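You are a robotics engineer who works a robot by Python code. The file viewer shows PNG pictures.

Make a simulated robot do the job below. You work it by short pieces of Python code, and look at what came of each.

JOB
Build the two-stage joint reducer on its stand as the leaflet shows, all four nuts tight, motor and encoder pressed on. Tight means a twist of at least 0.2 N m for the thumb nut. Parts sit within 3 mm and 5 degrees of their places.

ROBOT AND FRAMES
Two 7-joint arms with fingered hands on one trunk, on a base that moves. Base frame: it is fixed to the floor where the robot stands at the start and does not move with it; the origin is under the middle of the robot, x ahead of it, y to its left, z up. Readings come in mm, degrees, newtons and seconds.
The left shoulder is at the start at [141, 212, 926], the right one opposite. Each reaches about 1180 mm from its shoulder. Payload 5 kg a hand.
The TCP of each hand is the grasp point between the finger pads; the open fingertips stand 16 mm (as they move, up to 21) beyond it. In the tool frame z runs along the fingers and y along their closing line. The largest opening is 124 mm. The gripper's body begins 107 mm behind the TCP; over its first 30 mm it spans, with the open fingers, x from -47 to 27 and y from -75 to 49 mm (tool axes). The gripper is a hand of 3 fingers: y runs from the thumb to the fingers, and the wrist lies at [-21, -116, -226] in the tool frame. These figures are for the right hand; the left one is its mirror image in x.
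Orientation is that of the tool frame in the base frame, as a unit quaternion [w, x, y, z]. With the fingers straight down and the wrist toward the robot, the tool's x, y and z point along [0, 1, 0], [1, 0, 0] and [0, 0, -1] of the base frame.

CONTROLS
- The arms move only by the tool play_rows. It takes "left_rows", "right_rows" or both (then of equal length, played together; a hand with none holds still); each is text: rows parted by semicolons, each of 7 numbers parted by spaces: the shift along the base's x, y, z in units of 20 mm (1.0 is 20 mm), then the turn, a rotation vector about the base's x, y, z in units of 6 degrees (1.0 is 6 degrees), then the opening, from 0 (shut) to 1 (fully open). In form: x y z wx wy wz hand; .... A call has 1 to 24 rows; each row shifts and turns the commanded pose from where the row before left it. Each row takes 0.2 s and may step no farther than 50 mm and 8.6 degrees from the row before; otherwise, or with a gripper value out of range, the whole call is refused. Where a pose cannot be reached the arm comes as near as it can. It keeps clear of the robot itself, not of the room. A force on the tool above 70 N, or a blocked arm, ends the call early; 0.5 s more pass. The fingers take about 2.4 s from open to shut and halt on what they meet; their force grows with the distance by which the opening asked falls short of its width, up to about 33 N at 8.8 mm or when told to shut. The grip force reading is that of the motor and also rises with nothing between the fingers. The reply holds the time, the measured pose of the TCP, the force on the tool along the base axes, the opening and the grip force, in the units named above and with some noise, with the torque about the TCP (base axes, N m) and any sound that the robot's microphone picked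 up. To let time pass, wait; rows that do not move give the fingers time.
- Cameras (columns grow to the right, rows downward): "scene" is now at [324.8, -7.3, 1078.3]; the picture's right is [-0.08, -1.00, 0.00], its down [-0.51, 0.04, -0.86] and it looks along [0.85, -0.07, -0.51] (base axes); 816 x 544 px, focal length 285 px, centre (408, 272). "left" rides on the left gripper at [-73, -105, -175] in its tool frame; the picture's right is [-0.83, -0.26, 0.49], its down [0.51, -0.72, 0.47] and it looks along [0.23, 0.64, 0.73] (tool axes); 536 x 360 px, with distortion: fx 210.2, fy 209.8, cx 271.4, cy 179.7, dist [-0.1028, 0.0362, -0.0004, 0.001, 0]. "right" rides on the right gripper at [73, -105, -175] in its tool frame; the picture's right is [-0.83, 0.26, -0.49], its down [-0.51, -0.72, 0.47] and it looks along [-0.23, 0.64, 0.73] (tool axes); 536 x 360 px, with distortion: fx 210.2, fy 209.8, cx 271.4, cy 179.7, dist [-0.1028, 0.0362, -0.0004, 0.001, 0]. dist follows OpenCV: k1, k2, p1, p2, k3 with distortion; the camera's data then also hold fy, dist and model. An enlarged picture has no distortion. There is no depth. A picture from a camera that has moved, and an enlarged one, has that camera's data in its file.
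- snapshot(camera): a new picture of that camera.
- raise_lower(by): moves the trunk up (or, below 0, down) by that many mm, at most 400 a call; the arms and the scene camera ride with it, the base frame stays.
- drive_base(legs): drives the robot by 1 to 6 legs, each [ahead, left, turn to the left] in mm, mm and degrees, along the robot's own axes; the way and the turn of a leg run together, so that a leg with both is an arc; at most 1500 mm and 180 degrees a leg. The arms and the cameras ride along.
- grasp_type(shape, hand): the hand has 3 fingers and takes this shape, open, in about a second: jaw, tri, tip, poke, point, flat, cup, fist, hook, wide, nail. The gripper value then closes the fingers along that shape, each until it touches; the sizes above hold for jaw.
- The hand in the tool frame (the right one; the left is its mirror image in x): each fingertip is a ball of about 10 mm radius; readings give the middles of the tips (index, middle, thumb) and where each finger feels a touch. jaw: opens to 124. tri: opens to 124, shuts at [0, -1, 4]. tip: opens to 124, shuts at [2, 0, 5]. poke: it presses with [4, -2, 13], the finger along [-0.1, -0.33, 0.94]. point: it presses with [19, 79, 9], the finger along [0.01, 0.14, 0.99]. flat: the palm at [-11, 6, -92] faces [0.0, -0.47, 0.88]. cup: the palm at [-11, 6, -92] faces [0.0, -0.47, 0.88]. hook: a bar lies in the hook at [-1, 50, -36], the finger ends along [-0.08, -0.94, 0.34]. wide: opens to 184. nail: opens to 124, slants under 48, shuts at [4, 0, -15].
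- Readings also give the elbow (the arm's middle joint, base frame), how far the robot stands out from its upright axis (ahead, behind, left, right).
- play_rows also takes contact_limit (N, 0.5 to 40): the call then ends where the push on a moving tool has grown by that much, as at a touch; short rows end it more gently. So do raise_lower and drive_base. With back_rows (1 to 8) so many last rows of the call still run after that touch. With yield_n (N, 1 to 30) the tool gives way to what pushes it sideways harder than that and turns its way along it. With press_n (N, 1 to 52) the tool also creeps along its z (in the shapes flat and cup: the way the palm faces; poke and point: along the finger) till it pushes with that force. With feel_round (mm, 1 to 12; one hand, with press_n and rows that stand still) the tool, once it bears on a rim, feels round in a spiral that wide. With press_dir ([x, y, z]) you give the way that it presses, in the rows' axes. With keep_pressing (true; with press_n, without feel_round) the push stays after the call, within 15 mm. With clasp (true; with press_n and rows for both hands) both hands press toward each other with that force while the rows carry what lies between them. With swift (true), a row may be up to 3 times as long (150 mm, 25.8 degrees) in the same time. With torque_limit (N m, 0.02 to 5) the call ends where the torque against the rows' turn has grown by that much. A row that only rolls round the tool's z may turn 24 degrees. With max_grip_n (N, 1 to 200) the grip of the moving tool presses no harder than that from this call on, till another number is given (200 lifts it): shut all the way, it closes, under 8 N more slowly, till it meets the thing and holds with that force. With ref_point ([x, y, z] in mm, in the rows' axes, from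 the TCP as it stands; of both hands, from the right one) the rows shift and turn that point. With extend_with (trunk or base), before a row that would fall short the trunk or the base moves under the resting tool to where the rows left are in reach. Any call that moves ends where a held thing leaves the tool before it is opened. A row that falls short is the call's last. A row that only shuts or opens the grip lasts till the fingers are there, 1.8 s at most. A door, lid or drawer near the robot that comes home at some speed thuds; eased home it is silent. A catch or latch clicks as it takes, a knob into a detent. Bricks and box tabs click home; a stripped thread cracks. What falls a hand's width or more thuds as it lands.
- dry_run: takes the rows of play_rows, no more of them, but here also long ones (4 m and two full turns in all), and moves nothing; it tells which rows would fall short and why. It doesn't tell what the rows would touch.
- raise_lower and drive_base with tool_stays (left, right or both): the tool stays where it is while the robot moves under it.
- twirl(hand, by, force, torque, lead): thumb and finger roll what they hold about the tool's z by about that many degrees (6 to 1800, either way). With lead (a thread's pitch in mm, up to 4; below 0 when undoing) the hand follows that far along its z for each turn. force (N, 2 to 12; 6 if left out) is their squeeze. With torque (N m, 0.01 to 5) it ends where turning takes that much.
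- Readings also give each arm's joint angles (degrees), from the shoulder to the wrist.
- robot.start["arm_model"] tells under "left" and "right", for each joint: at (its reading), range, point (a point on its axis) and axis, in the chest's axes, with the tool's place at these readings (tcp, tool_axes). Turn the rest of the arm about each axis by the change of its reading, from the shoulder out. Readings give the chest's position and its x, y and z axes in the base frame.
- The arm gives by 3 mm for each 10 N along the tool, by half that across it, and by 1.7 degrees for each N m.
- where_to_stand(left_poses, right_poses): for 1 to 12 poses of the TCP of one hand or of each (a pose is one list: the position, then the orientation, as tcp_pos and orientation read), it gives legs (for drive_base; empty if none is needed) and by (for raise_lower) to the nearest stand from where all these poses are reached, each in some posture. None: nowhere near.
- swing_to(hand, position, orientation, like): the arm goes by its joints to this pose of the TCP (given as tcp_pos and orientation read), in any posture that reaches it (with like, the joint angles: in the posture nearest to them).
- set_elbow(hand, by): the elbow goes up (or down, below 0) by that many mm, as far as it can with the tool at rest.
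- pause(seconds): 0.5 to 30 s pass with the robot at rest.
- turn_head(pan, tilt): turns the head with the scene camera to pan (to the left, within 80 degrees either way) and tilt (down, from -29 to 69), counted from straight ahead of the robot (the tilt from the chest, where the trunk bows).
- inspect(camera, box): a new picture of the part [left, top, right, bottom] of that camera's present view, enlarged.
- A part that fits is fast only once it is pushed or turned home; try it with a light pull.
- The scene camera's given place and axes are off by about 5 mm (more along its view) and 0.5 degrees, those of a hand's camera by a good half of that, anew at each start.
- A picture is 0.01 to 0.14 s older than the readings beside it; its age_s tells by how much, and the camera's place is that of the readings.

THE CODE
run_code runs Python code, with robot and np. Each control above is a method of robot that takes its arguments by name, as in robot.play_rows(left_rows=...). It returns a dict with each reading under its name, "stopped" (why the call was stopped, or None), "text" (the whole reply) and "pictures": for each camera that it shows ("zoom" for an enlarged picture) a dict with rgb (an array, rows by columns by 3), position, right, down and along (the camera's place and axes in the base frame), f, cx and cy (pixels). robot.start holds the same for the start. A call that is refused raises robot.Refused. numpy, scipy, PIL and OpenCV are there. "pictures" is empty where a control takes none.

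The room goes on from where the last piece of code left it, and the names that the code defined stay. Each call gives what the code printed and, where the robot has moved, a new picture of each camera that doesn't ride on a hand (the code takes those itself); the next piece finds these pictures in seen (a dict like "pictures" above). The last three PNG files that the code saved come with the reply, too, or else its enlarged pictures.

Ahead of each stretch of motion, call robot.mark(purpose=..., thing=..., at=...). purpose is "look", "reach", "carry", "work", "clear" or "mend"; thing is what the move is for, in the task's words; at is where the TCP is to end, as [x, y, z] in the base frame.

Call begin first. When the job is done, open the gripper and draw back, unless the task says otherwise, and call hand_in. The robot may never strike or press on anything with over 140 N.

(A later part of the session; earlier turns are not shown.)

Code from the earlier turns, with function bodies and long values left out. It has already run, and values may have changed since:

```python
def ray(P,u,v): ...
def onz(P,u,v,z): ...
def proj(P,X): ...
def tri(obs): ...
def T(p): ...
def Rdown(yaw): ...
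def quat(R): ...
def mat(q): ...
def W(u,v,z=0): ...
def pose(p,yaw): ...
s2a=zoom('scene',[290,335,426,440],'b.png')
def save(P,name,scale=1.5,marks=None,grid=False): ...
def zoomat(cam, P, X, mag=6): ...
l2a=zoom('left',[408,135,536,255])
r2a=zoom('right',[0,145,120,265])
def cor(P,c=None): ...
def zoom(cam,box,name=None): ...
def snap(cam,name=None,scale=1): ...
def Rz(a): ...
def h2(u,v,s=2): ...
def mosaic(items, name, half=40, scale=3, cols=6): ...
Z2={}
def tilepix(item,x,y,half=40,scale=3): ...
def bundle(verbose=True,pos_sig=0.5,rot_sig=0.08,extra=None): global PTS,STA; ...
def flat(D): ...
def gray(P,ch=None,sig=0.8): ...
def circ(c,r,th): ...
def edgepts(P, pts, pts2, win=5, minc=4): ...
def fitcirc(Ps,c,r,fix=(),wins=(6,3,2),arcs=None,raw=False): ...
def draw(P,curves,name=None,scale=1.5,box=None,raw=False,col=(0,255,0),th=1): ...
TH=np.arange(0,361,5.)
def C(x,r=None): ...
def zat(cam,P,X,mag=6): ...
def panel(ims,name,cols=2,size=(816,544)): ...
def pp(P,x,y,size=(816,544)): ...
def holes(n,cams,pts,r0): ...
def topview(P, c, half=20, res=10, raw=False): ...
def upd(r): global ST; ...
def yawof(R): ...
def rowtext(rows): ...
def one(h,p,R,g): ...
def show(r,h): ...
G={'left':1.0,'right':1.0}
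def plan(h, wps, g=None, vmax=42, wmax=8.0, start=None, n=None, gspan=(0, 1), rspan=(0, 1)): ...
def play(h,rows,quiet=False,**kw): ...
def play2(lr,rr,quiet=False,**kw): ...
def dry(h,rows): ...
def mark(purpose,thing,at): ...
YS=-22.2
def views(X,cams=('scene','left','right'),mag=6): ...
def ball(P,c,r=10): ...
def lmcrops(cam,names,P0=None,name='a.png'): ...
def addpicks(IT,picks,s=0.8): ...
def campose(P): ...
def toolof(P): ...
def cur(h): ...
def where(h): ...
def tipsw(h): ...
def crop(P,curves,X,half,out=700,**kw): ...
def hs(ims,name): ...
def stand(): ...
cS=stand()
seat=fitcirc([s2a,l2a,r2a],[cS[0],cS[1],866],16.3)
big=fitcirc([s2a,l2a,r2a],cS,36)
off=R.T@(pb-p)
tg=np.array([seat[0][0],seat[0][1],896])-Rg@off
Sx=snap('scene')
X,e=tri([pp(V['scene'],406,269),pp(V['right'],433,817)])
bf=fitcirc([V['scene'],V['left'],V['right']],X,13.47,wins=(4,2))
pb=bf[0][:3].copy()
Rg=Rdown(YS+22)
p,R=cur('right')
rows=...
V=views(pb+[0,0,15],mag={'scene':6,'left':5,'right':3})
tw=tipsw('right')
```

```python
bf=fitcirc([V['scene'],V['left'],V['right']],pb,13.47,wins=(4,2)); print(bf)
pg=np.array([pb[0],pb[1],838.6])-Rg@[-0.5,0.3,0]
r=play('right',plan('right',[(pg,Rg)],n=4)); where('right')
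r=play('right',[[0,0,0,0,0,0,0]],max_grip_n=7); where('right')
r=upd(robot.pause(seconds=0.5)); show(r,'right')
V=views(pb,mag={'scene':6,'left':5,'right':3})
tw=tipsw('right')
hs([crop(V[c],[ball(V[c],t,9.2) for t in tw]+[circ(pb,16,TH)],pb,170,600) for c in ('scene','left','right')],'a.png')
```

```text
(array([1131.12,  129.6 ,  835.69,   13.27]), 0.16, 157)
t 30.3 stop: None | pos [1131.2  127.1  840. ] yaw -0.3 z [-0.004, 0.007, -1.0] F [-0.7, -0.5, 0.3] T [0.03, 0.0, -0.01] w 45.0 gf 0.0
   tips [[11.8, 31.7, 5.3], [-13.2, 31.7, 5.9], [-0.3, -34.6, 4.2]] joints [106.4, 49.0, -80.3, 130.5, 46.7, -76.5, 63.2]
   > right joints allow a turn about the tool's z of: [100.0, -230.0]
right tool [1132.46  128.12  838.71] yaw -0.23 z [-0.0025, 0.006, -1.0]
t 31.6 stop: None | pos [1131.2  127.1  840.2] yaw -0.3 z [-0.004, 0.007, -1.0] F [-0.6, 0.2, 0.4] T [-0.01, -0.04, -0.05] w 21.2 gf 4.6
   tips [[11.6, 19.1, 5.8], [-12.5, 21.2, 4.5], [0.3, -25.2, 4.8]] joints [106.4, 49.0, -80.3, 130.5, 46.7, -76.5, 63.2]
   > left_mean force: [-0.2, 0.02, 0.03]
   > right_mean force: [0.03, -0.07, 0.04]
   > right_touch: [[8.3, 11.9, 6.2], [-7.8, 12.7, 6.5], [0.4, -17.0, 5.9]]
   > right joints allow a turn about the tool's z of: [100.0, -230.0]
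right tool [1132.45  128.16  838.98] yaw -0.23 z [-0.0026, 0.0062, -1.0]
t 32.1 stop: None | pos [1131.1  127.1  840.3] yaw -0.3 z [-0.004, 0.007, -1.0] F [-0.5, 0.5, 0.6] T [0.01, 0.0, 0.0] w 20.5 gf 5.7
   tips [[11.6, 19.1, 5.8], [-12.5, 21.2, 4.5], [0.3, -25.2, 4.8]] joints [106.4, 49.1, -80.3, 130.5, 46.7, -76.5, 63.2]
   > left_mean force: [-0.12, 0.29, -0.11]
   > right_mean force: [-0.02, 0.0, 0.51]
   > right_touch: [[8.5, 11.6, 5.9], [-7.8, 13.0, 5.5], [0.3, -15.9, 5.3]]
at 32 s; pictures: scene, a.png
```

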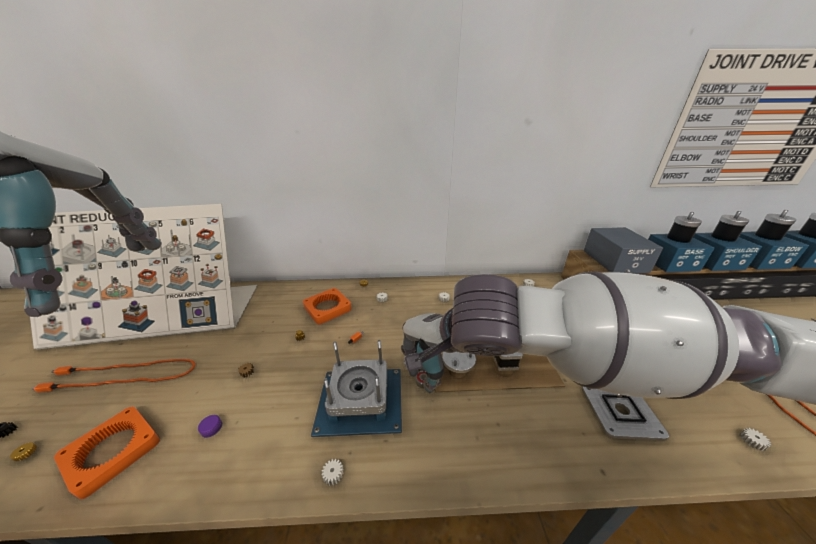

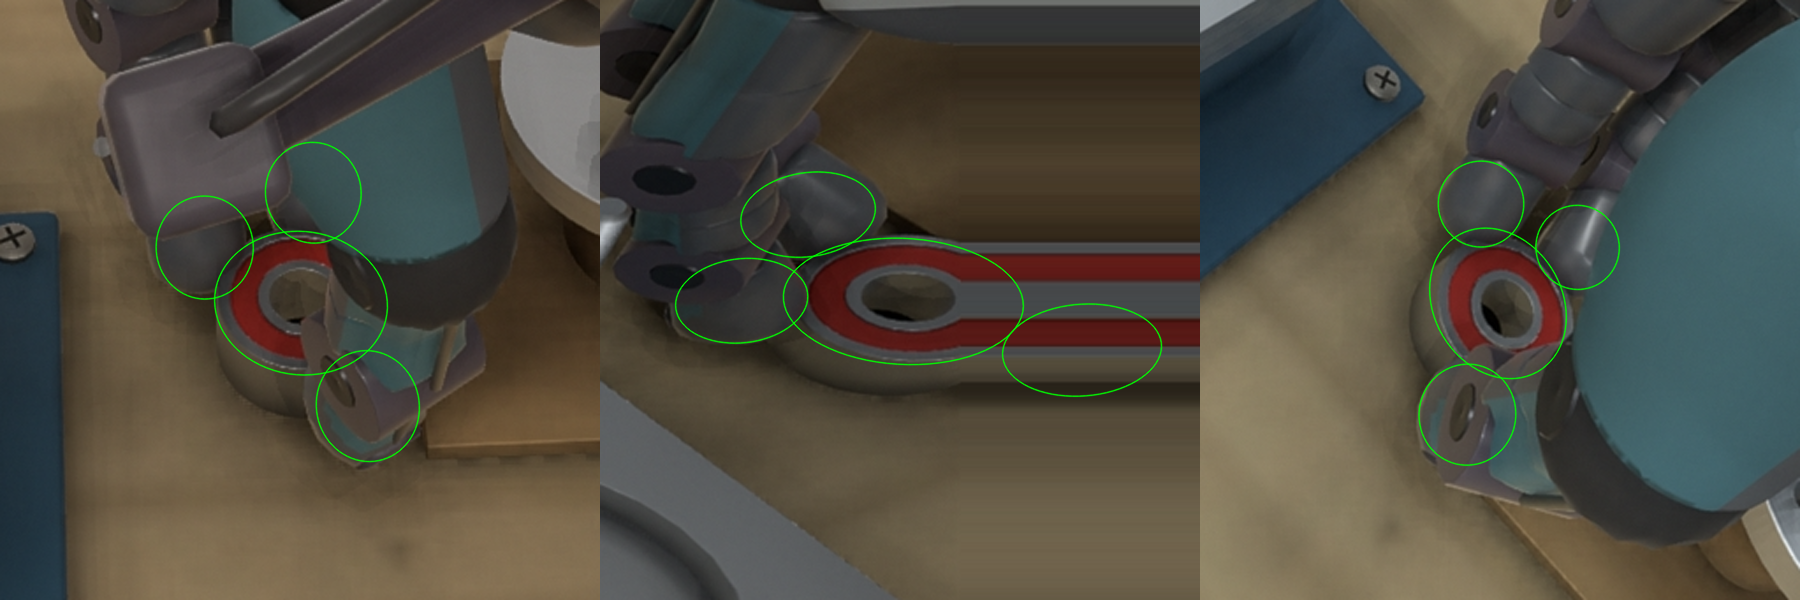

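```python
mark('carry','bearing',[1143.8,253,877])
def inhand(h,X): p,R=cur(h); return R.T@(np.array(X)-p)
def fitbear(V,X,cams=('scene','left','right')):
    return fitcirc([V[c] for c in cams],X,6.05,wins=(8,4,2),fix='r')
b0=fitbear(V,pb+[0,0,1]); print(b0,inhand('right',b0[0][:3]))
r=play('right',[[0,0,.3,0,0,0,0],[0,0,.45,0,0,0,0]])
X=b0[0][:3]+[0,0,15]
V=views(X,mag={'scene':6,'left':5,'right':4}); b1=fitbear(V,X); print(b1,inhand('right',b1[0][:3]))
r=upd(robot.pause(seconds=1.5)); show(r,'right')
V=views(X,mag={'scene':6,'left':5,'right':4}); b2=fitbear(V,X); print(b2,inhand('right',b2[0][:3]))
hs([crop(V[c],[C(b2[0]),C(b2[0],13.4),circ(b2[0][:3]-[0,0,12],16,TH)],X,140,600) for c in ('scene','left','right')],'a.png')
```

```text
(array([1131.49,  131.33,  838.4 ,    6.05]), 0.31, 185) [ 3.1  -0.85  0.62]
t 33.0 stop: None | pos [1131.3  128.1  854.5] yaw -0.3 z [-0.004, 0.007, -1.0] F [0.4, -0.7, -0.5] T [-0.03, 0.03, -0.01] w 21.6 gf 6.7
   tips [[11.7, 19.0, 4.5], [-12.5, 21.2, 4.5], [0.3, -23.8, 4.0]] joints [107.4, 48.9, -79.2, 130.8, 48.4, -77.6, 63.0]
   > right_touch: [[8.7, 13.0, 5.9], [-7.3, 14.2, 6.6], [1.0, -16.5, 6.4]]
   > right joints allow a turn about the tool's z of: [100.0, -230.0]
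(array([1132.19,  130.94,  851.57,    6.05]), 0.19, 160) [ 1.37 -0.36  3.29]
t 34.5 stop: None | pos [1131.4  128.2  854.7] yaw -0.3 z [-0.004, 0.007, -1.0] F [-0.4, -0.3, 0.1] T [0.01, -0.03, -0.01] w 0.0 gf 2.8
   tips [[12.1, 6.0, 4.9], [-13.3, 7.4, 5.8], [-0.3, -9.1, 4.1]] joints [107.4, 48.9, -79.2, 130.8, 48.4, -77.6, 63.0]
   > left_mean force: [-0.06, -0.03, -0.16]
   > right_mean force: [0.03, 0.16, -0.05]
(array([1129.48,  132.29,  856.93,    6.05]), 0.47, 85) [ 2.65 -3.1  -1.89]
at 34 s; pictures: scene, a.png
```

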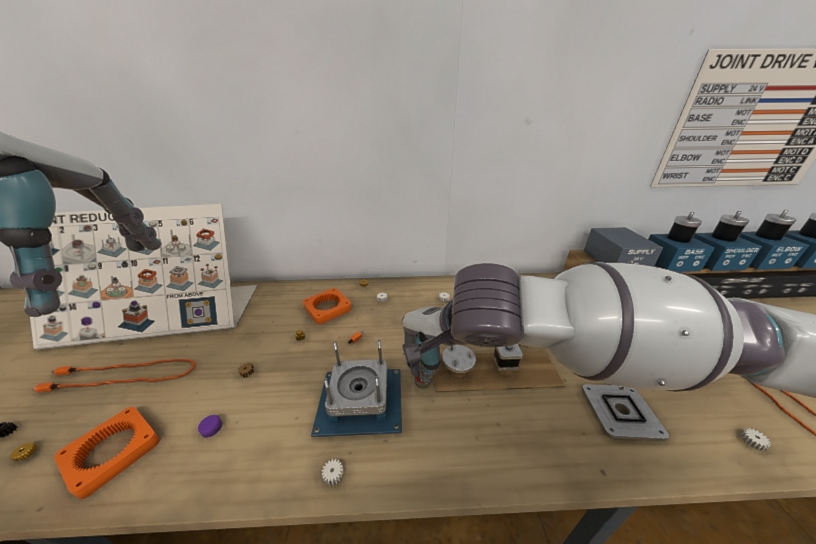

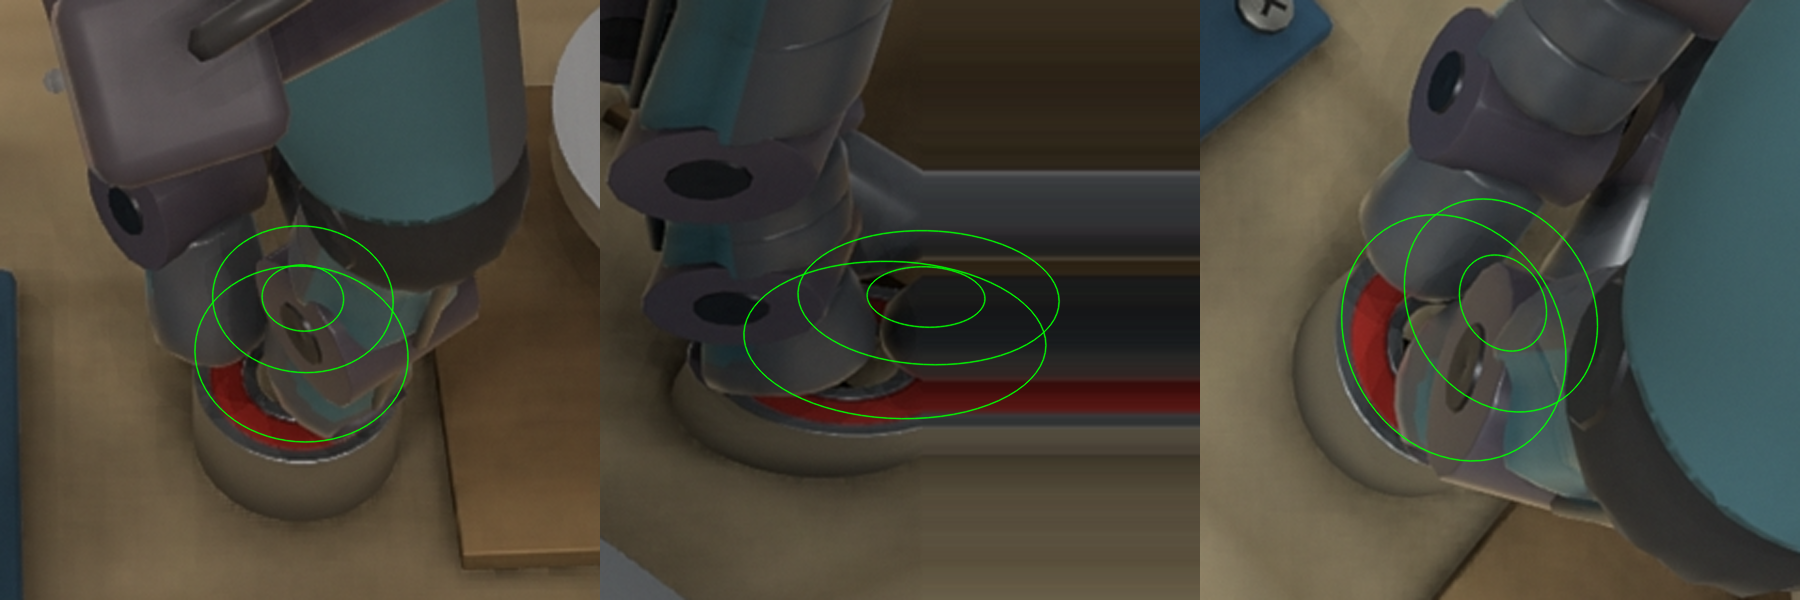

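```python
Pb=[Z2['bearing',c] for c in ['scene','left','right']]
bo=fitcirc(Pb,PTS['bearing'],13.47,wins=(3,2)); bi=fitcirc(Pb,PTS['bearing'],6,wins=(3,2)); print(bo,bi)
def camaz(P,X): d=cor(P)['position']-X[:3]; return np.degrees(np.arctan2(d[1],d[0]))
arcs=[(camaz(P,bo[0])-60,camaz(P,bo[0])+60) for P in Pb]
bb=fitcirc(Pb,bo[0][:3]-[0,0,13],16,fix='xyr',wins=(4,2),arcs=arcs); print('bottom',bb)
hs([crop(P,[C(bo[0]),C(bo[0],16),C(bb[0])],bo[0][:3]-[0,0,6],70,600) for P in Pb],'a.png')
Sx=snap('scene'); Lx=snap('left')
kn=onz(cor(Sx),421,355.5,823)
IT=lmcrops('right',['sBR','sFR','sBL','p1','brass','worn','p2','nutB','p3','bBR','bFR'],name='b.png')
print(tri([pp(s2a,739,103),(cor(r2a),*h2(862,331))]))
print(tri([pp(s2a,798,343),(cor(r2a),*h2(659,595))]))
print(tri([pp(s2a,92,429),(cor(l2a),*h2(328,613))]))
```

```text
(array([1311.22,   11.74,  836.07,   13.42]), 0.25, 258) (array([1311.29,   11.72,  836.01,    6.04]), 0.21, 251)
bottom (array([1311.22,   11.74,  822.77,   16.  ]), 0.26, 108)
(array([1194.17,  101.47,  822.11]), [0.3, 0.3])
(array([1086.39,  132.93,  822.21]), [0.01, 0.01])
(array([1157.51,  364.35,  823.05]), [0.12, 0.12])
at 34 s; pictures: a.png, b.png
```

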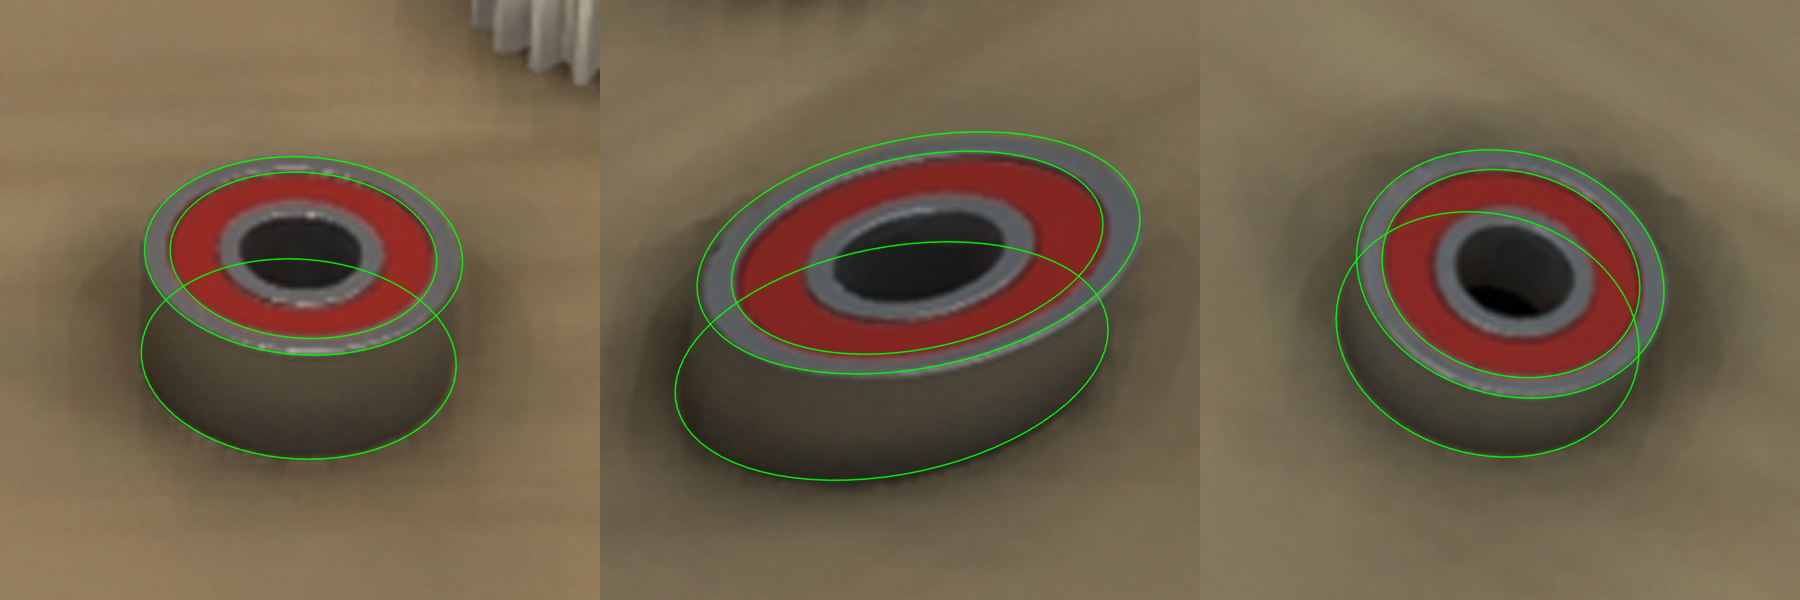

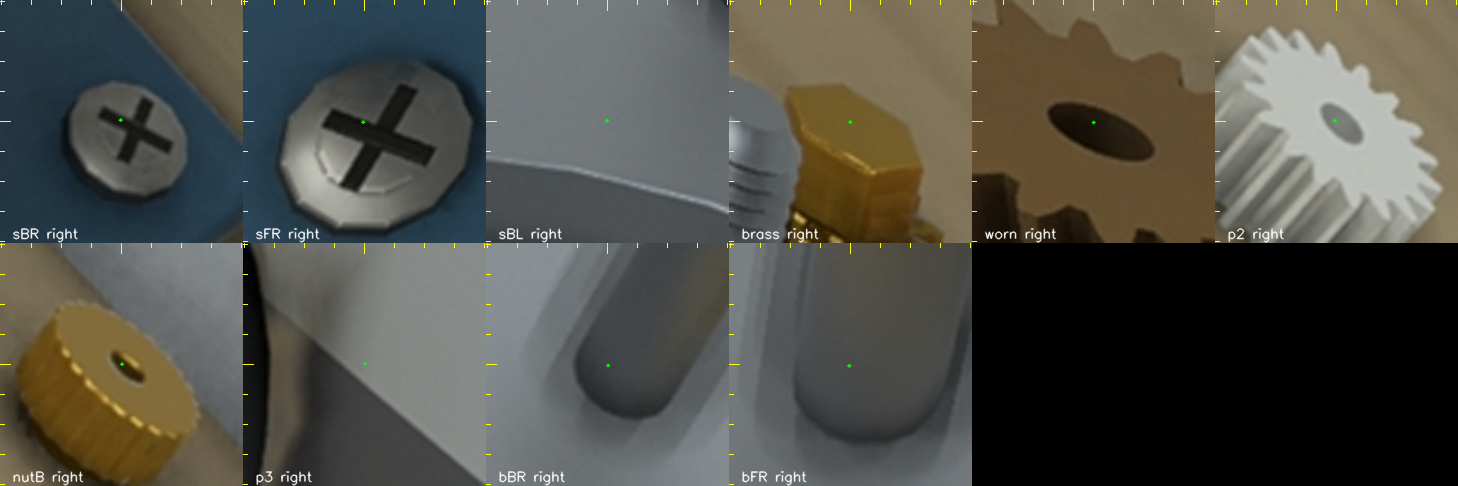

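```python
addpicks(IT,{0:(134,130),1:(379,137),4:(1100,131),5:(1342,123),6:(128,366)})
bundle(1,extra=flat)
HT=822.3
mark('mend','bearing',[pb[0],pb[1],836])
r=play('right',[[0,0,0,0,0,0,46/124]])
pb=np.array([1131.1,129.6,836.1])
V=views(pb,mag={'scene':6,'left':5,'right':4})
for c in ('scene','left','right'): print(c,fitcirc([V[c]],pb,13.42,wins=(10,5,2),fix='zr'))
bf=fitcirc([V[c] for c in ('scene','left','right')],pb,13.42,wins=(10,5,2),fix='r'); print(bf); where('right')
hs([crop(V[c],[C(bf[0]),C(bf[0],16),circ(bf[0][:3]-[0,0,14],16,TH)],pb,140,600) for c in ('scene','left','right')],'a.png')
```

```text
scene [-3.3, 0.62, 4.66, -0.08, -0.16, 0.47] [1.08, 1.85, 1.44, 0.07, 0.08, 0.07]
left [-2.04, -2.19, 2.45, -0.03, -0.15, -0.17] [1.43, 1.24, 1.78, 0.09, 0.11, 0.1]
right [-0.29, 2.97, -1.6, -0.02, 0.11, -0.27] [1.09, 1.16, 1.59, 0.08, 0.06, 0.08]
rms 0.35773524775545046 bad []
t 35.6 stop: None | pos [1131.4  128.2  854.7] yaw -0.3 z [-0.004, 0.007, -1.0] F [-1.3, -0.9, 0.4] T [-0.02, 0.01, -0.03] w 45.9 gf 0.0
   tips [[11.8, 33.0, 5.2], [-11.9, 32.5, 4.5], [0.1, -33.4, 3.3]] joints [107.4, 48.9, -79.2, 130.8, 48.4, -77.6, 63.0]
   > left_mean force: [0.16, -0.05, 0.0]
   > right_mean force: [-0.05, 0.09, 0.12]
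   > right joints allow a turn about the tool's z of: [100.0, -230.0]
scene (array([1132.46,  131.03,  836.1 ,   13.42]), 0.01, 69)
left (array([1132.25,  131.19,  836.1 ,   13.42]), 0.01, 64)
right (array([1131.58,  130.43,  836.1 ,   13.42]), 0.01, 90)
(array([1132.37,  130.08,  834.79,   13.42]), 0.25, 194)
right tool [1132.57  129.64  855.02] yaw -0.29 z [-0.0009, 0.0067, -1.0]
at 36 s; pictures: scene, a.png
```

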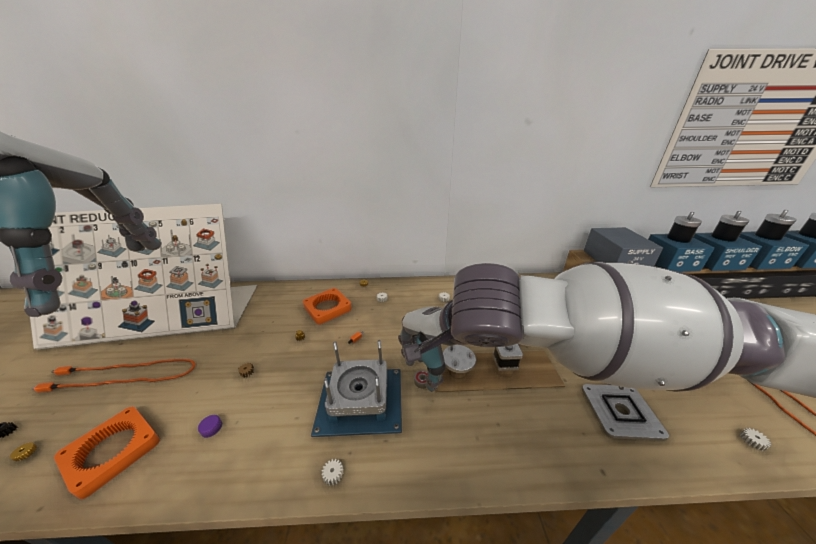

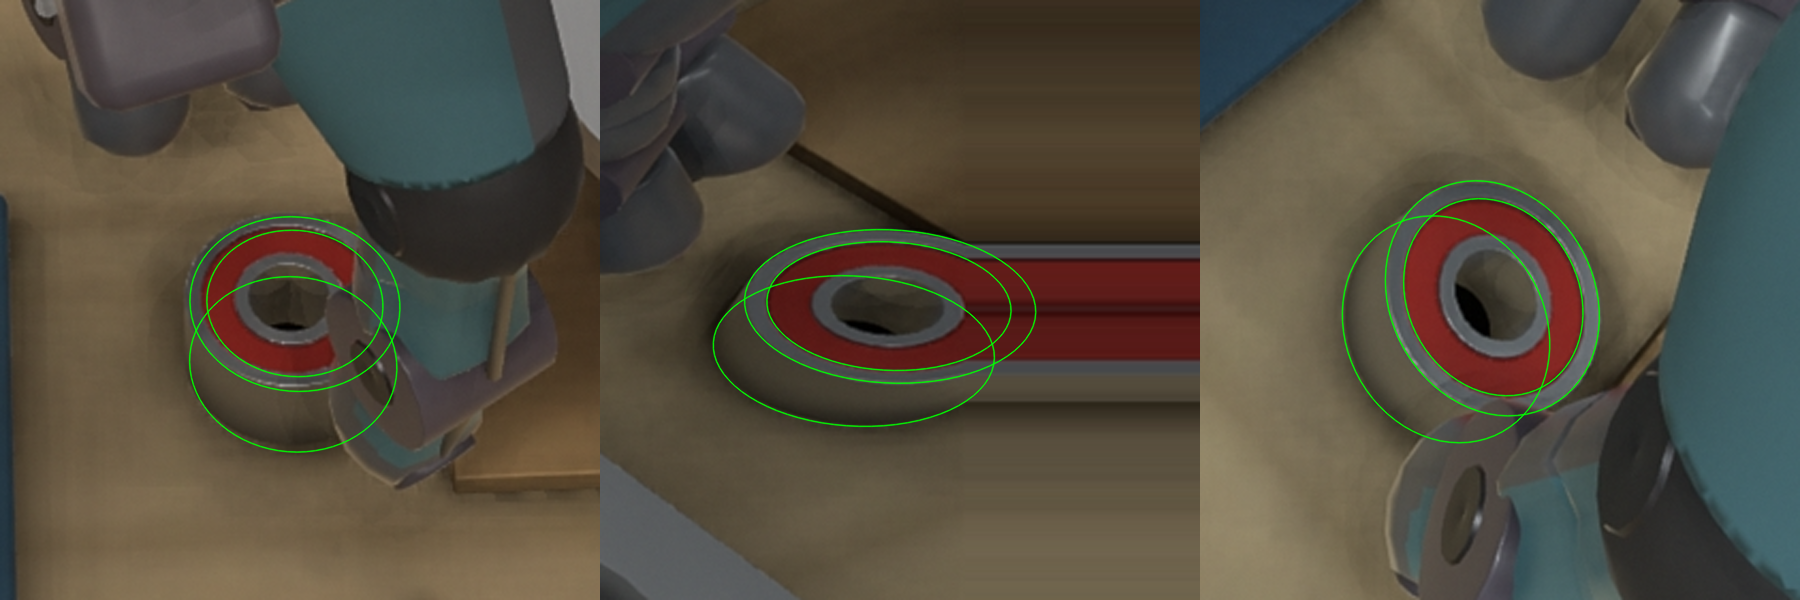

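```python
p,R=cur('right'); pg=np.array([1131.8,130.6,839])-R@[-0.3,0.3,0]
r=play('right',plan('right',[(pg,None)],n=3),quiet=True)
r=play('right',[[0,0,-1.5/20,0,0,0,G['right']]]*4,contact_limit=2.0); where('right')
r=play('right',[[0,0,0,0,0,0,0]],max_grip_n=6); where('right')
def hz(h,tX=(0,0,4),mag=4):
    P0=snap(h); p,R=toolof(P0); return zat(h,P0,p+R@np.array(tX,float),mag)
A0=hz('right')
mark('carry','bearing',[1143.8,253,877])
r=play('right',[[0,0,.2,0,0,0,0],[0,0,.3,0,0,0,0]]); A1=hz('right')
r=upd(robot.pause(seconds=1.0)); show(r,'right'); A2=hz('right')
def ihfit(P,tX,r,**kw):
    p,R=toolof(P); f=fitcirc([P],p+R@np.array(tX,float),r,**kw); return R.T@(f[0][:3]-p),f
ims=[]
for A in (A0,A1,A2):
    t,f=ihfit(A,(0,0,0.5),13.42,wins=(12,5,2),fix='zr'); print(t,f); ims.append(crop(A,[C(f[0])],f[0][:3],140,600))
hs(ims,'a.png')
```

```text
t 37.6 stop: stopped in row 3 (right hand): the force on the tool changed by as much as was asked; the commanded pose now lies on the row's line, as far along as the tool got | pos [1130.2  127.3  836. ] yaw -0.3 z [-0.004, 0.007, -1.0] F [0.0, 0.1, -0.5] T [-0.02, 0.01, 0.02] w 46.3 gf 0.1
   tips [[11.8, 32.1, 5.3], [-11.9, 32.5, 4.5], [0.1, -33.4, 3.3]] joints [105.9, 48.9, -80.6, 130.6, 46.1, -76.4, 63.5]
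   > right joints allow a turn about the tool's z of: [100.0, -230.0]
   > stopped in row 3 (right hand): the force on the tool changed by as much as was asked; the commanded pose now lies on the row's line, as far along as the tool got
right tool [1131.16  130.43  836.02] yaw -0.24 z [-0.0013, 0.0061, -1.0]
t 38.3 stop: None | pos [1130.2  127.2  836.2] yaw -0.3 z [-0.004, 0.007, -1.0] F [-0.9, 0.0, 1.0] T [0.04, 0.02, 0.0] w 32.7 gf 0.0
   tips [[12.3, 25.3, 5.1], [-11.9, 24.7, 5.5], [-0.3, -27.9, 3.9]] joints [105.9, 48.9, -80.6, 130.6, 46.1, -76.4, 63.5]
   > left_mean force: [0.12, -0.29, -0.14]
   > right_mean force: [0.07, 0.0, -0.06]
   > right_touch: [-, -, [5.1, -31.8, 16.7]]
   > right joints allow a turn about the tool's z of: [100.0, -230.0]
right tool [1131.07  130.31  836.27] yaw -0.25 z [-0.0018, 0.0061, -1.0]
t 39.3 stop: None | pos [1129.1  129.   845.8] yaw -0.3 z [-0.003, 0.006, -1.0] F [0.0, -0.1, 0.0] T [0.02, 0.05, 0.03] w 23.8 gf 5.7
   tips [[11.6, 20.3, 4.6], [-13.1, 20.8, 4.1], [0.2, -24.3, 3.2]] joints [106.5, 48.9, -79.9, 130.8, 47.1, -77.0, 63.4]
   > right_touch: [[8.3, 13.1, 5.0], [-8.6, 13.6, 4.8], [1.2, -16.3, 4.3]]
   > right joints allow a turn about the tool's z of: [100.0, -230.0]
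t 40.3 stop: None | pos [1129.1  129.   845.3] yaw -0.3 z [-0.004, 0.007, -1.0] F [0.3, -0.7, -0.1] T [0.0, -0.02, 0.0] w 23.7 gf 6.4
   tips [[11.6, 20.3, 4.6], [-11.9, 19.8, 4.6], [0.2, -24.3, 3.2]] joints [106.5, 48.9, -80.0, 130.8, 47.1, -77.0, 63.3]
   > left_mean force: [-0.14, 0.22, 0.17]
   > right_mean force: [-0.18, -0.26, -0.43]
   > right_touch: [[9.5, 13.4, 4.5], [-7.2, 14.3, 5.1], [0.8, -15.9, 4.3]]
[0.02 0.29 0.5 ] (array([1131.36,  130.34,  835.77,   13.42]), 0.03, 90)
[ 0.04 -0.47  0.5 ] (array([1130.14,  131.35,  846.44,   13.42]), 0.03, 75)
[ 0.12 -0.89  0.5 ] (array([1129.75,  131.43,  845.94,   13.42]), 0.06, 75)
at 40 s; pictures: scene, a.png
```

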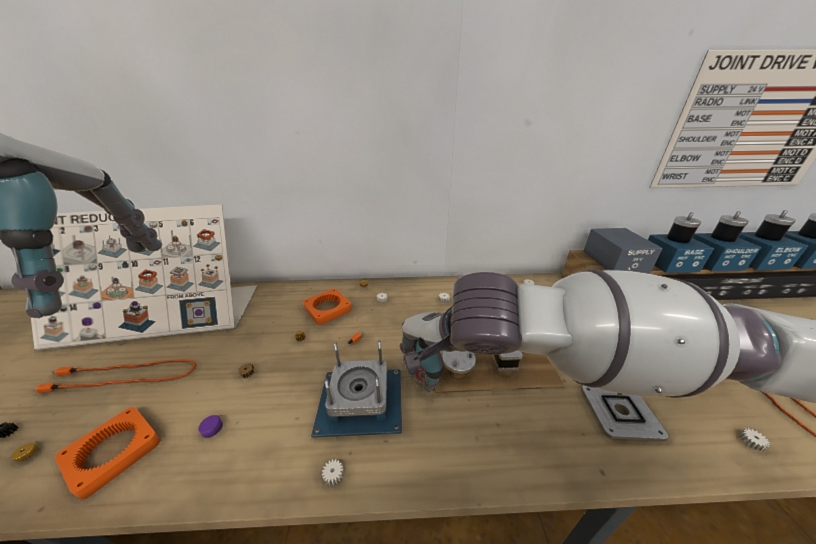

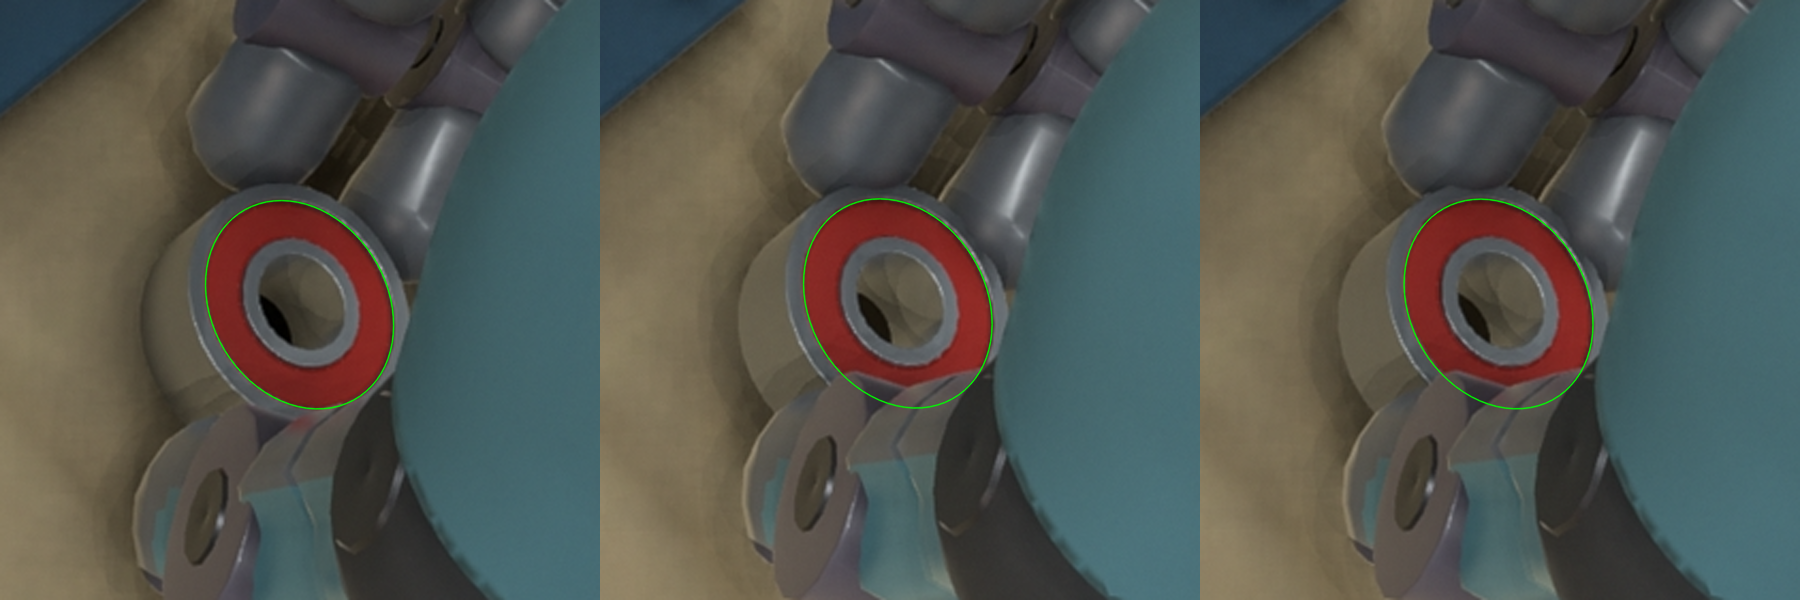

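```python
seat=fitcirc([s2a,l2a,r2a],[cS[0],cS[1],866],16.3); print(seat)
p,R=cur('right'); Rg=Rdown(YS+90); off=np.array([0,-0.5,1.5])
tg=np.array([seat[0][0],seat[0][1],890])-Rg@off
rows=plan('right',[(p+[0,0,60],None),(p+[3,25,112],None),(tg+[-3,-30,75],None),(tg+[0,0,45],None),(tg,Rg)],vmax=35,rspan=(0.15,0.85),wmax=8.5)
print(len(rows))
if dry('right',rows): r=play('right',rows)
p,R=where('right'); X=p+R@off
V=views(X-[0,0,10],mag={'scene':6,'left':5,'right':3})
for c in ('scene','left','right'): print(c,fitcirc([V[c]],X,13.42,wins=(10,5,2),fix='zr'))
bf=fitcirc([V[c] for c in ('scene','left','right')],X,13.42,wins=(10,5,2),fix='r'); print(bf,inhand('right',bf[0][:3]))
hs([crop(V[c],[C(bf[0]),C(seat[0]),C(big[0])],X-[0,0,10],170,600) for c in ('scene','left','right')],'a.png')
```

```text
(array([1143.45,  253.04,  866.94,   16.26]), 0.21, 270)
16
t 44.0 stop: None | pos [1143.1  250.9  891.8] yaw 67.9 z [0.005, 0.003, -1.0] F [0.4, 0.2, -0.6] T [0.02, 0.04, 0.0] w 23.7 gf 6.0
   tips [[11.6, 20.3, 4.6], [-11.9, 19.8, 4.6], [0.2, -24.3, 3.2]] joints [108.9, 37.3, -74.8, 116.5, 89.2, -63.9, -12.0]
   > right_touch: [[8.7, 13.6, 4.3], [-8.4, 13.3, 4.9], [0.9, -15.6, 3.8]]
   > right joints allow a turn about the tool's z of: [160.0, -170.0]
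right tool [1144.24  252.21  891.67] yaw 67.97 z [0.0051, 0.0032, -1.0]
scene (array([1145.68,  252.92,  890.16,   13.42]), 0.05, 90)
left (array([1144.82,  253.32,  890.16,   13.42]), 0.08, 39)
right (array([1144.25,  251.87,  890.16,   13.42]), 0.03, 76)
(array([1144.92,  252.52,  888.97,   13.42]), 0.2, 153) [-0.51  0.53  2.7 ]
at 44 s; pictures: scene, a.png
```

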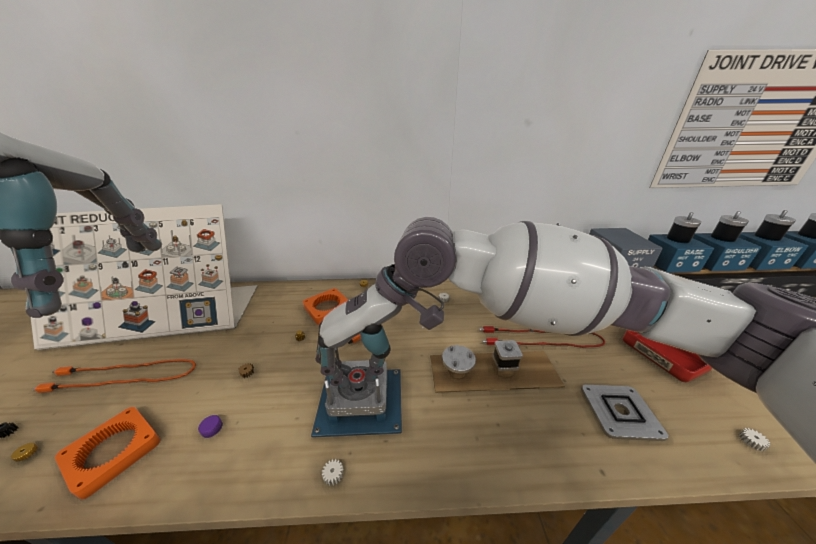

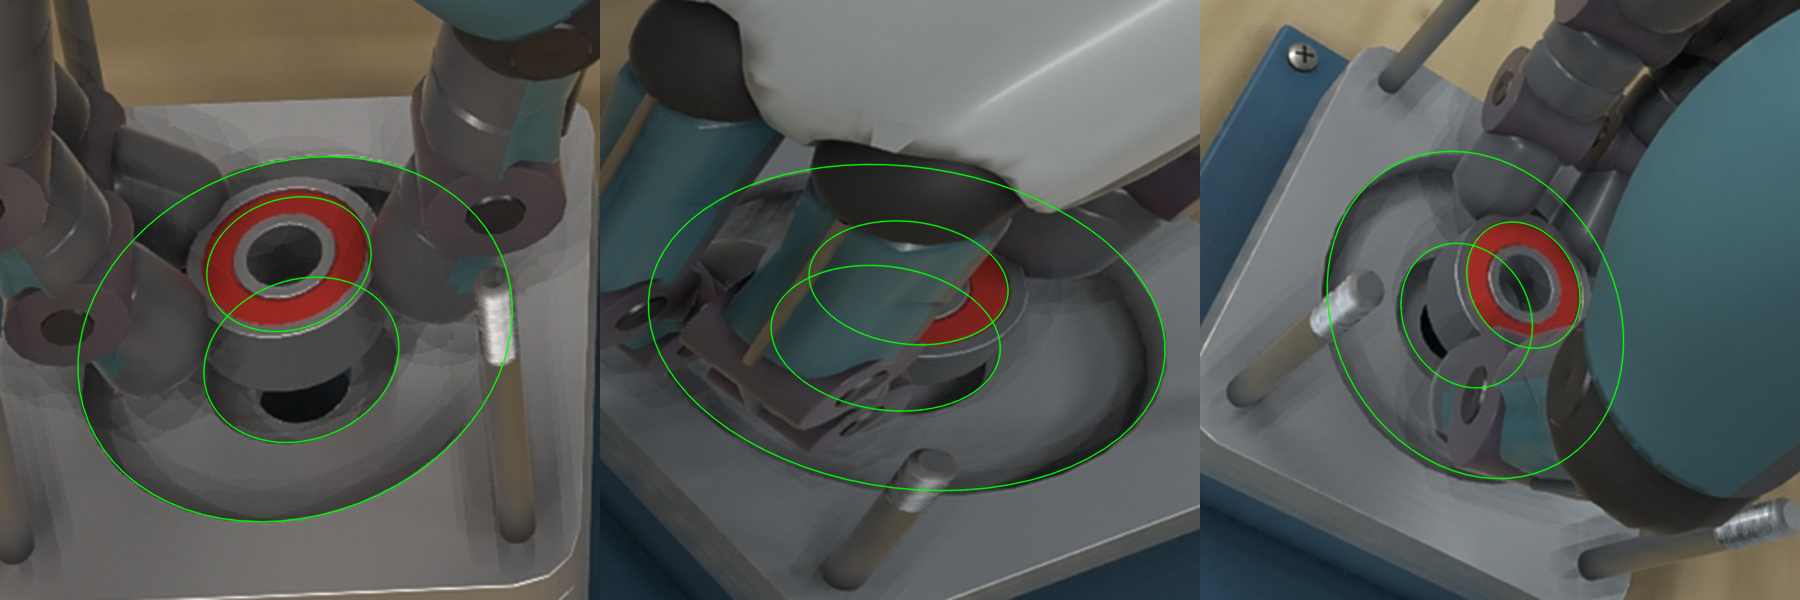

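```python
big=fitcirc([s2a,l2a,r2a],[1143.5,253,874.5],36); seat=fitcirc([s2a,l2a,r2a],[1143.5,253,866.5],16.3); hole=fitcirc([s2a,l2a,r2a],[1143.5,253,860.5],7.9)
print(big,seat,hole,stand())
CS=big[0][:2].copy(); ZH=big[0][2]
def reg(P,c,r,wins=(8,4,2),arc=None,v=True):
    f=fitcirc([P],c,r,fix='zr',wins=wins,arcs=[arc]); d=f[0][:3]-np.array(c)
    if v: print('  reg',P['cam'],d[:2],f[1:])
    Q=dict(P); Q['position']=np.array(P['position'])-d; return Q
Vr={c:reg(V[c],[*CS,ZH],big[0][3]) for c in ('scene','left','right')}
for c in Vr: print(c,fitcirc([Vr[c]],X,13.42,wins=(10,5,2),fix='zr'),fitcirc([Vr[c]],X,6.04,wins=(10,5,2),fix='zr'))
bf=fitcirc(list(Vr.values()),X,13.42,wins=(10,5,2),fix='r'); print(bf,inhand('right',bf[0][:3]))
bf2=fitcirc([Vr['scene'],Vr['right']],bf[0][:3],6.04,wins=(5,2),fix='r'); print(bf2)
hs([crop(Vr[c],[C(bf[0]),circ(bf[0][:3]-[0,0,14],16,TH),C(big[0])],X-[0,0,10],130,600) for c in ('scene','left','right')],'a.png')
```

```text
(array([1143.41,  253.04,  874.97,   35.85]), 0.24, 260) (array([1143.44,  253.04,  866.95,   16.26]), 0.2, 270) (array([1143.35,  253.04,  861.18,    7.89]), 0.07, 270) [1143.28  252.87  874.2 ]
  reg scene [-0.21  0.31] (0.22, 59)
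  reg left [-0.08  1.19] (0.25, 58)
  reg right [-1.05 -1.37] (0.02, 51)
scene (array([1143.  ,  252.81,  890.16,   13.42]), 0.49, 40) (array([1145.88,  252.67,  890.16,    6.04]), 0.23, 90)
left (array([1144.83,  252.22,  890.16,   13.42]), 0.07, 41) (array([1143.58,  249.06,  890.16,    6.04]), 0.59, 36)
right (array([1145.27,  253.18,  890.16,   13.42]), 0.05, 74) (array([1143.17,  251.93,  890.16,    6.04]), 0.3, 52)
(array([1144.8 ,  252.76,  891.3 ,   13.42]), 0.04, 203) [-0.32  0.72  0.37]
(array([1144.44,  252.82,  891.76,    6.04]), 0.22, 180)
at 44 s; pictures: a.png
```

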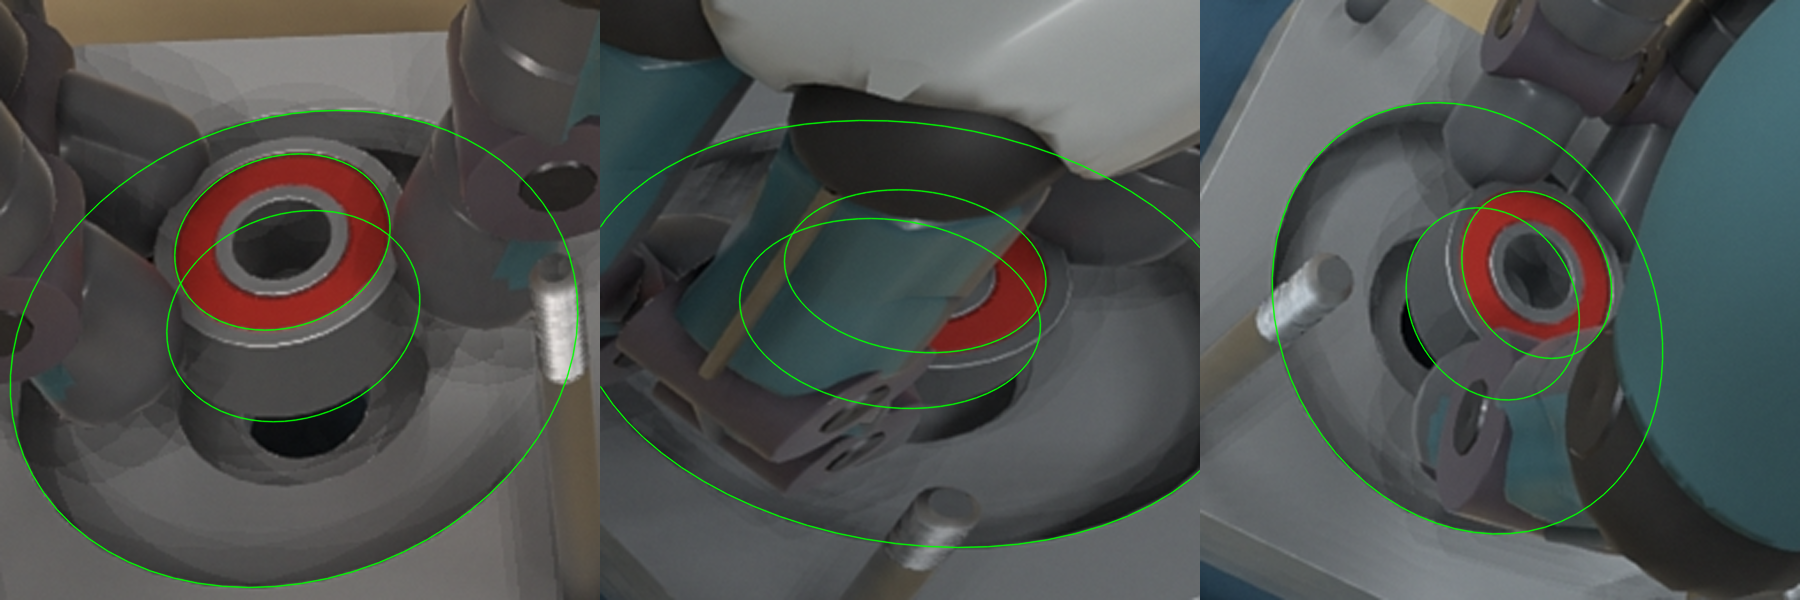

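```python
Ps=[Vr['scene'],Vr['right'],Vr['left']]
bb=fitcirc(Ps,bf[0][:3]-[0,0,13.6],16,fix='zr',wins=(4,2),arcs=[(camaz(P,bf[0])-75,camaz(P,bf[0])+75) for P in Ps]); print(bb)
def nudge(h,d,n=2,dyaw=0,g=None,quiet=True,**kw):
    g=G[h] if g is None else g
    return play(h,[[*(np.array(d,float)/20/n),0,0,dyaw/6/n,g]]*n,quiet=quiet,**kw)
cb=(bb[0][:2]+bf[0][:2])/2
r=nudge('right',[*(CS-cb),-8.5],n=3); where('right')
X=np.array([*CS,bf[0][2]-8.5])
V=views(X-[0,0,5],mag={'scene':6,'left':5,'right':3})
Vr={c:reg(V[c],[*CS,ZH],big[0][3]) for c in ('scene','left','right')}
bf=fitcirc(list(Vr.values()),X,13.42,wins=(6,3,2),fix='r'); print(bf,bf[0][:2]-CS)
Ps=[Vr['scene'],Vr['right']]
bb=fitcirc(Ps,bf[0][:3]-[0,0,13.6],16,fix='zr',wins=(3,2),arcs=[(camaz(P,bf[0])-75,camaz(P,bf[0])+75) for P in Ps]); print(bb,bb[0][:2]-CS)
hs([crop(Vr[c],[C(bf[0])],X-[0,0,10],110,600) for c in ('scene','left','right')],'a.png')
```

```text
(array([1145.05,  252.69,  877.7 ,   16.  ]), 0.23, 106)
right tool [1142.31  253.03  882.4 ] yaw 68.02 z [0.0047, 0.0028, -1.0]
  reg scene [-0.16  0.38] (0.08, 58)
  reg left [-0.14  1.07] (0.23, 47)
  reg right [-1.16 -0.94] (0.24, 43)
(array([1142.58,  252.61,  883.05,   13.42]), 0.1, 202) [-0.83 -0.42]
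(array([1142.8 ,  252.45,  869.45,   16.  ]), 0.36, 62) [-0.62 -0.59]
at 45 s; pictures: scene, a.png
```

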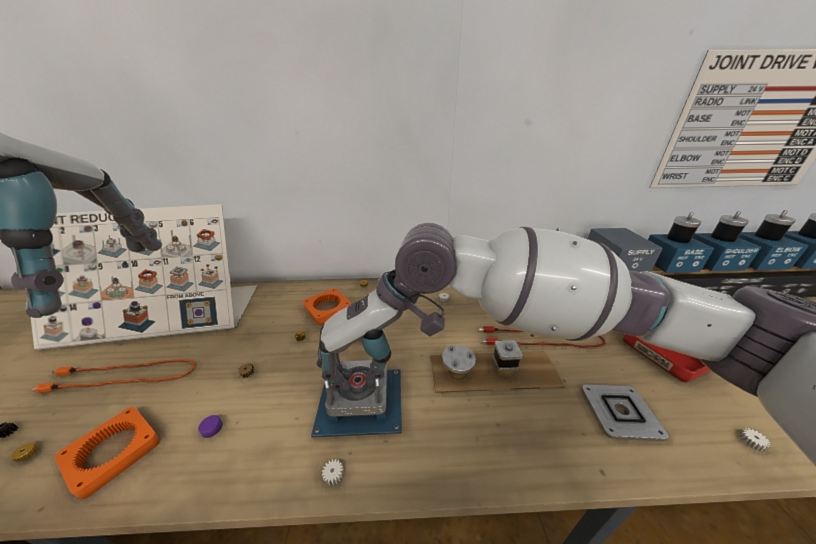

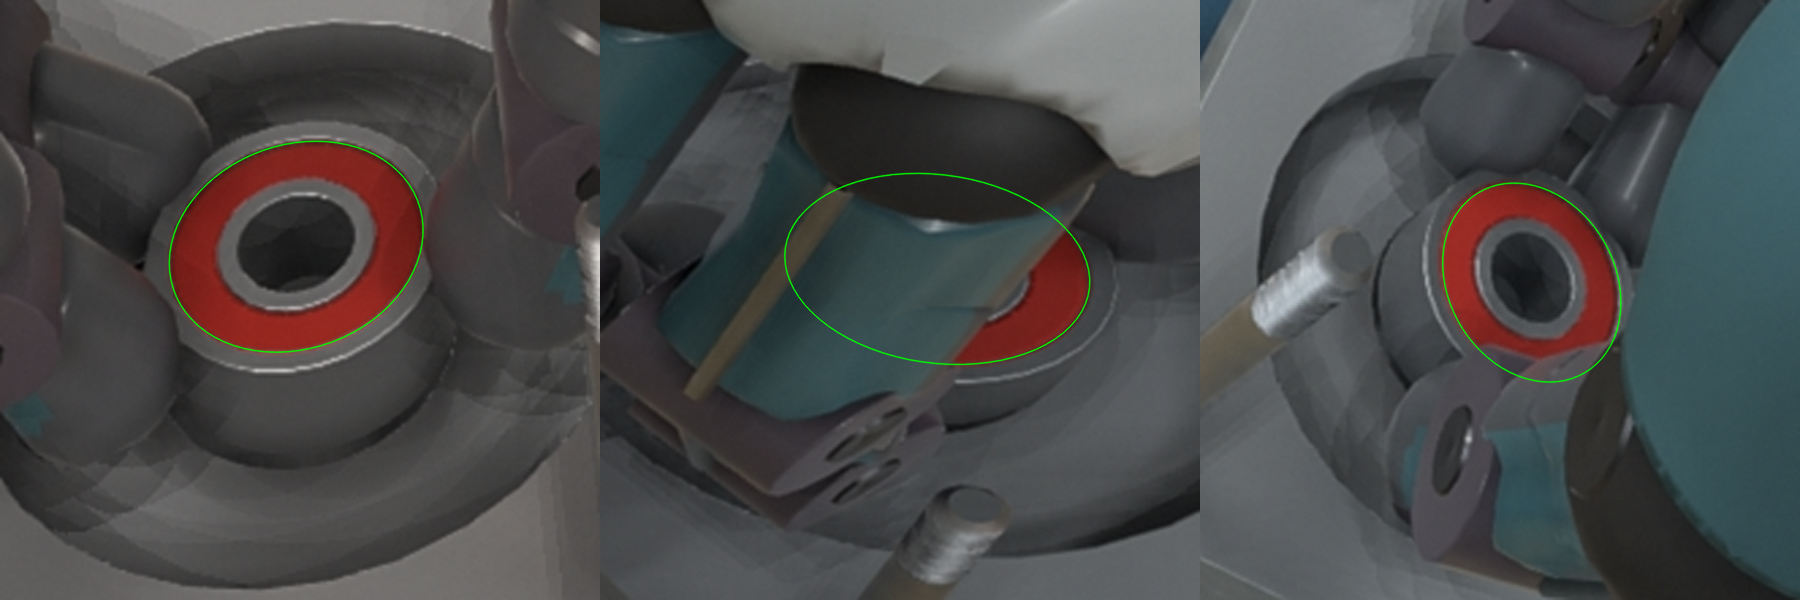

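```python
r=nudge('right',[0.7,0.5,-1],n=1)
r=nudge('right',[0,0,-6],n=5,contact_limit=3,quiet=False); where('right')
def bearcheck(zguess):
    global V,Vr,bf
    X=np.array([*CS,zguess])
    V=views(X-[0,0,5],mag={'scene':6,'left':5,'right':3})
    Vr={c:reg(V[c],[*CS,ZH],big[0][3],v=False) for c in ('scene','left','right')}
    bf=fitcirc(list(Vr.values()),X,13.42,wins=(10,6,3,2),fix='r'); print(bf,bf[0][:2]-CS)
    hs([crop(Vr[c],[C(bf[0])],X-[0,0,10],110,600) for c in ('scene','left','right')],'a.png')
bearcheck(880)
```

```text
t 46.8 stop: stopped in row 4 (right hand): the force on the tool changed by as much as was asked; the commanded pose now lies on the row's line, as far along as the tool got | pos [1142.7  250.4  880.3] yaw 67.9 z [0.005, 0.003, -1.0] F [0.6, 0.0, -0.2] T [-0.02, -0.03, -0.05] w 23.8 gf 5.8
   tips [[11.6, 20.3, 4.6], [-11.9, 19.8, 4.6], [0.2, -24.3, 3.2]] joints [108.0, 37.4, -75.1, 116.6, 88.2, -63.5, -12.2]
   > right_touch: [[9.5, 13.3, 4.9], [-8.2, 13.7, 5.1], [1.3, -17.1, 4.8]]
   > right joints allow a turn about the tool's z of: [160.0, -170.0]
   > stopped in row 4 (right hand): the force on the tool changed by as much as was asked; the commanded pose now lies on the row's line, as far along as the tool got
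right tool [1143.58  252.52  881.11] yaw 67.85 z [0.0039, 0.0028, -1.0]
(array([1144.01,  253.15,  880.52,   13.42]), 0.01, 208) [0.6  0.11]
at 47 s; pictures: scene, a.png
```

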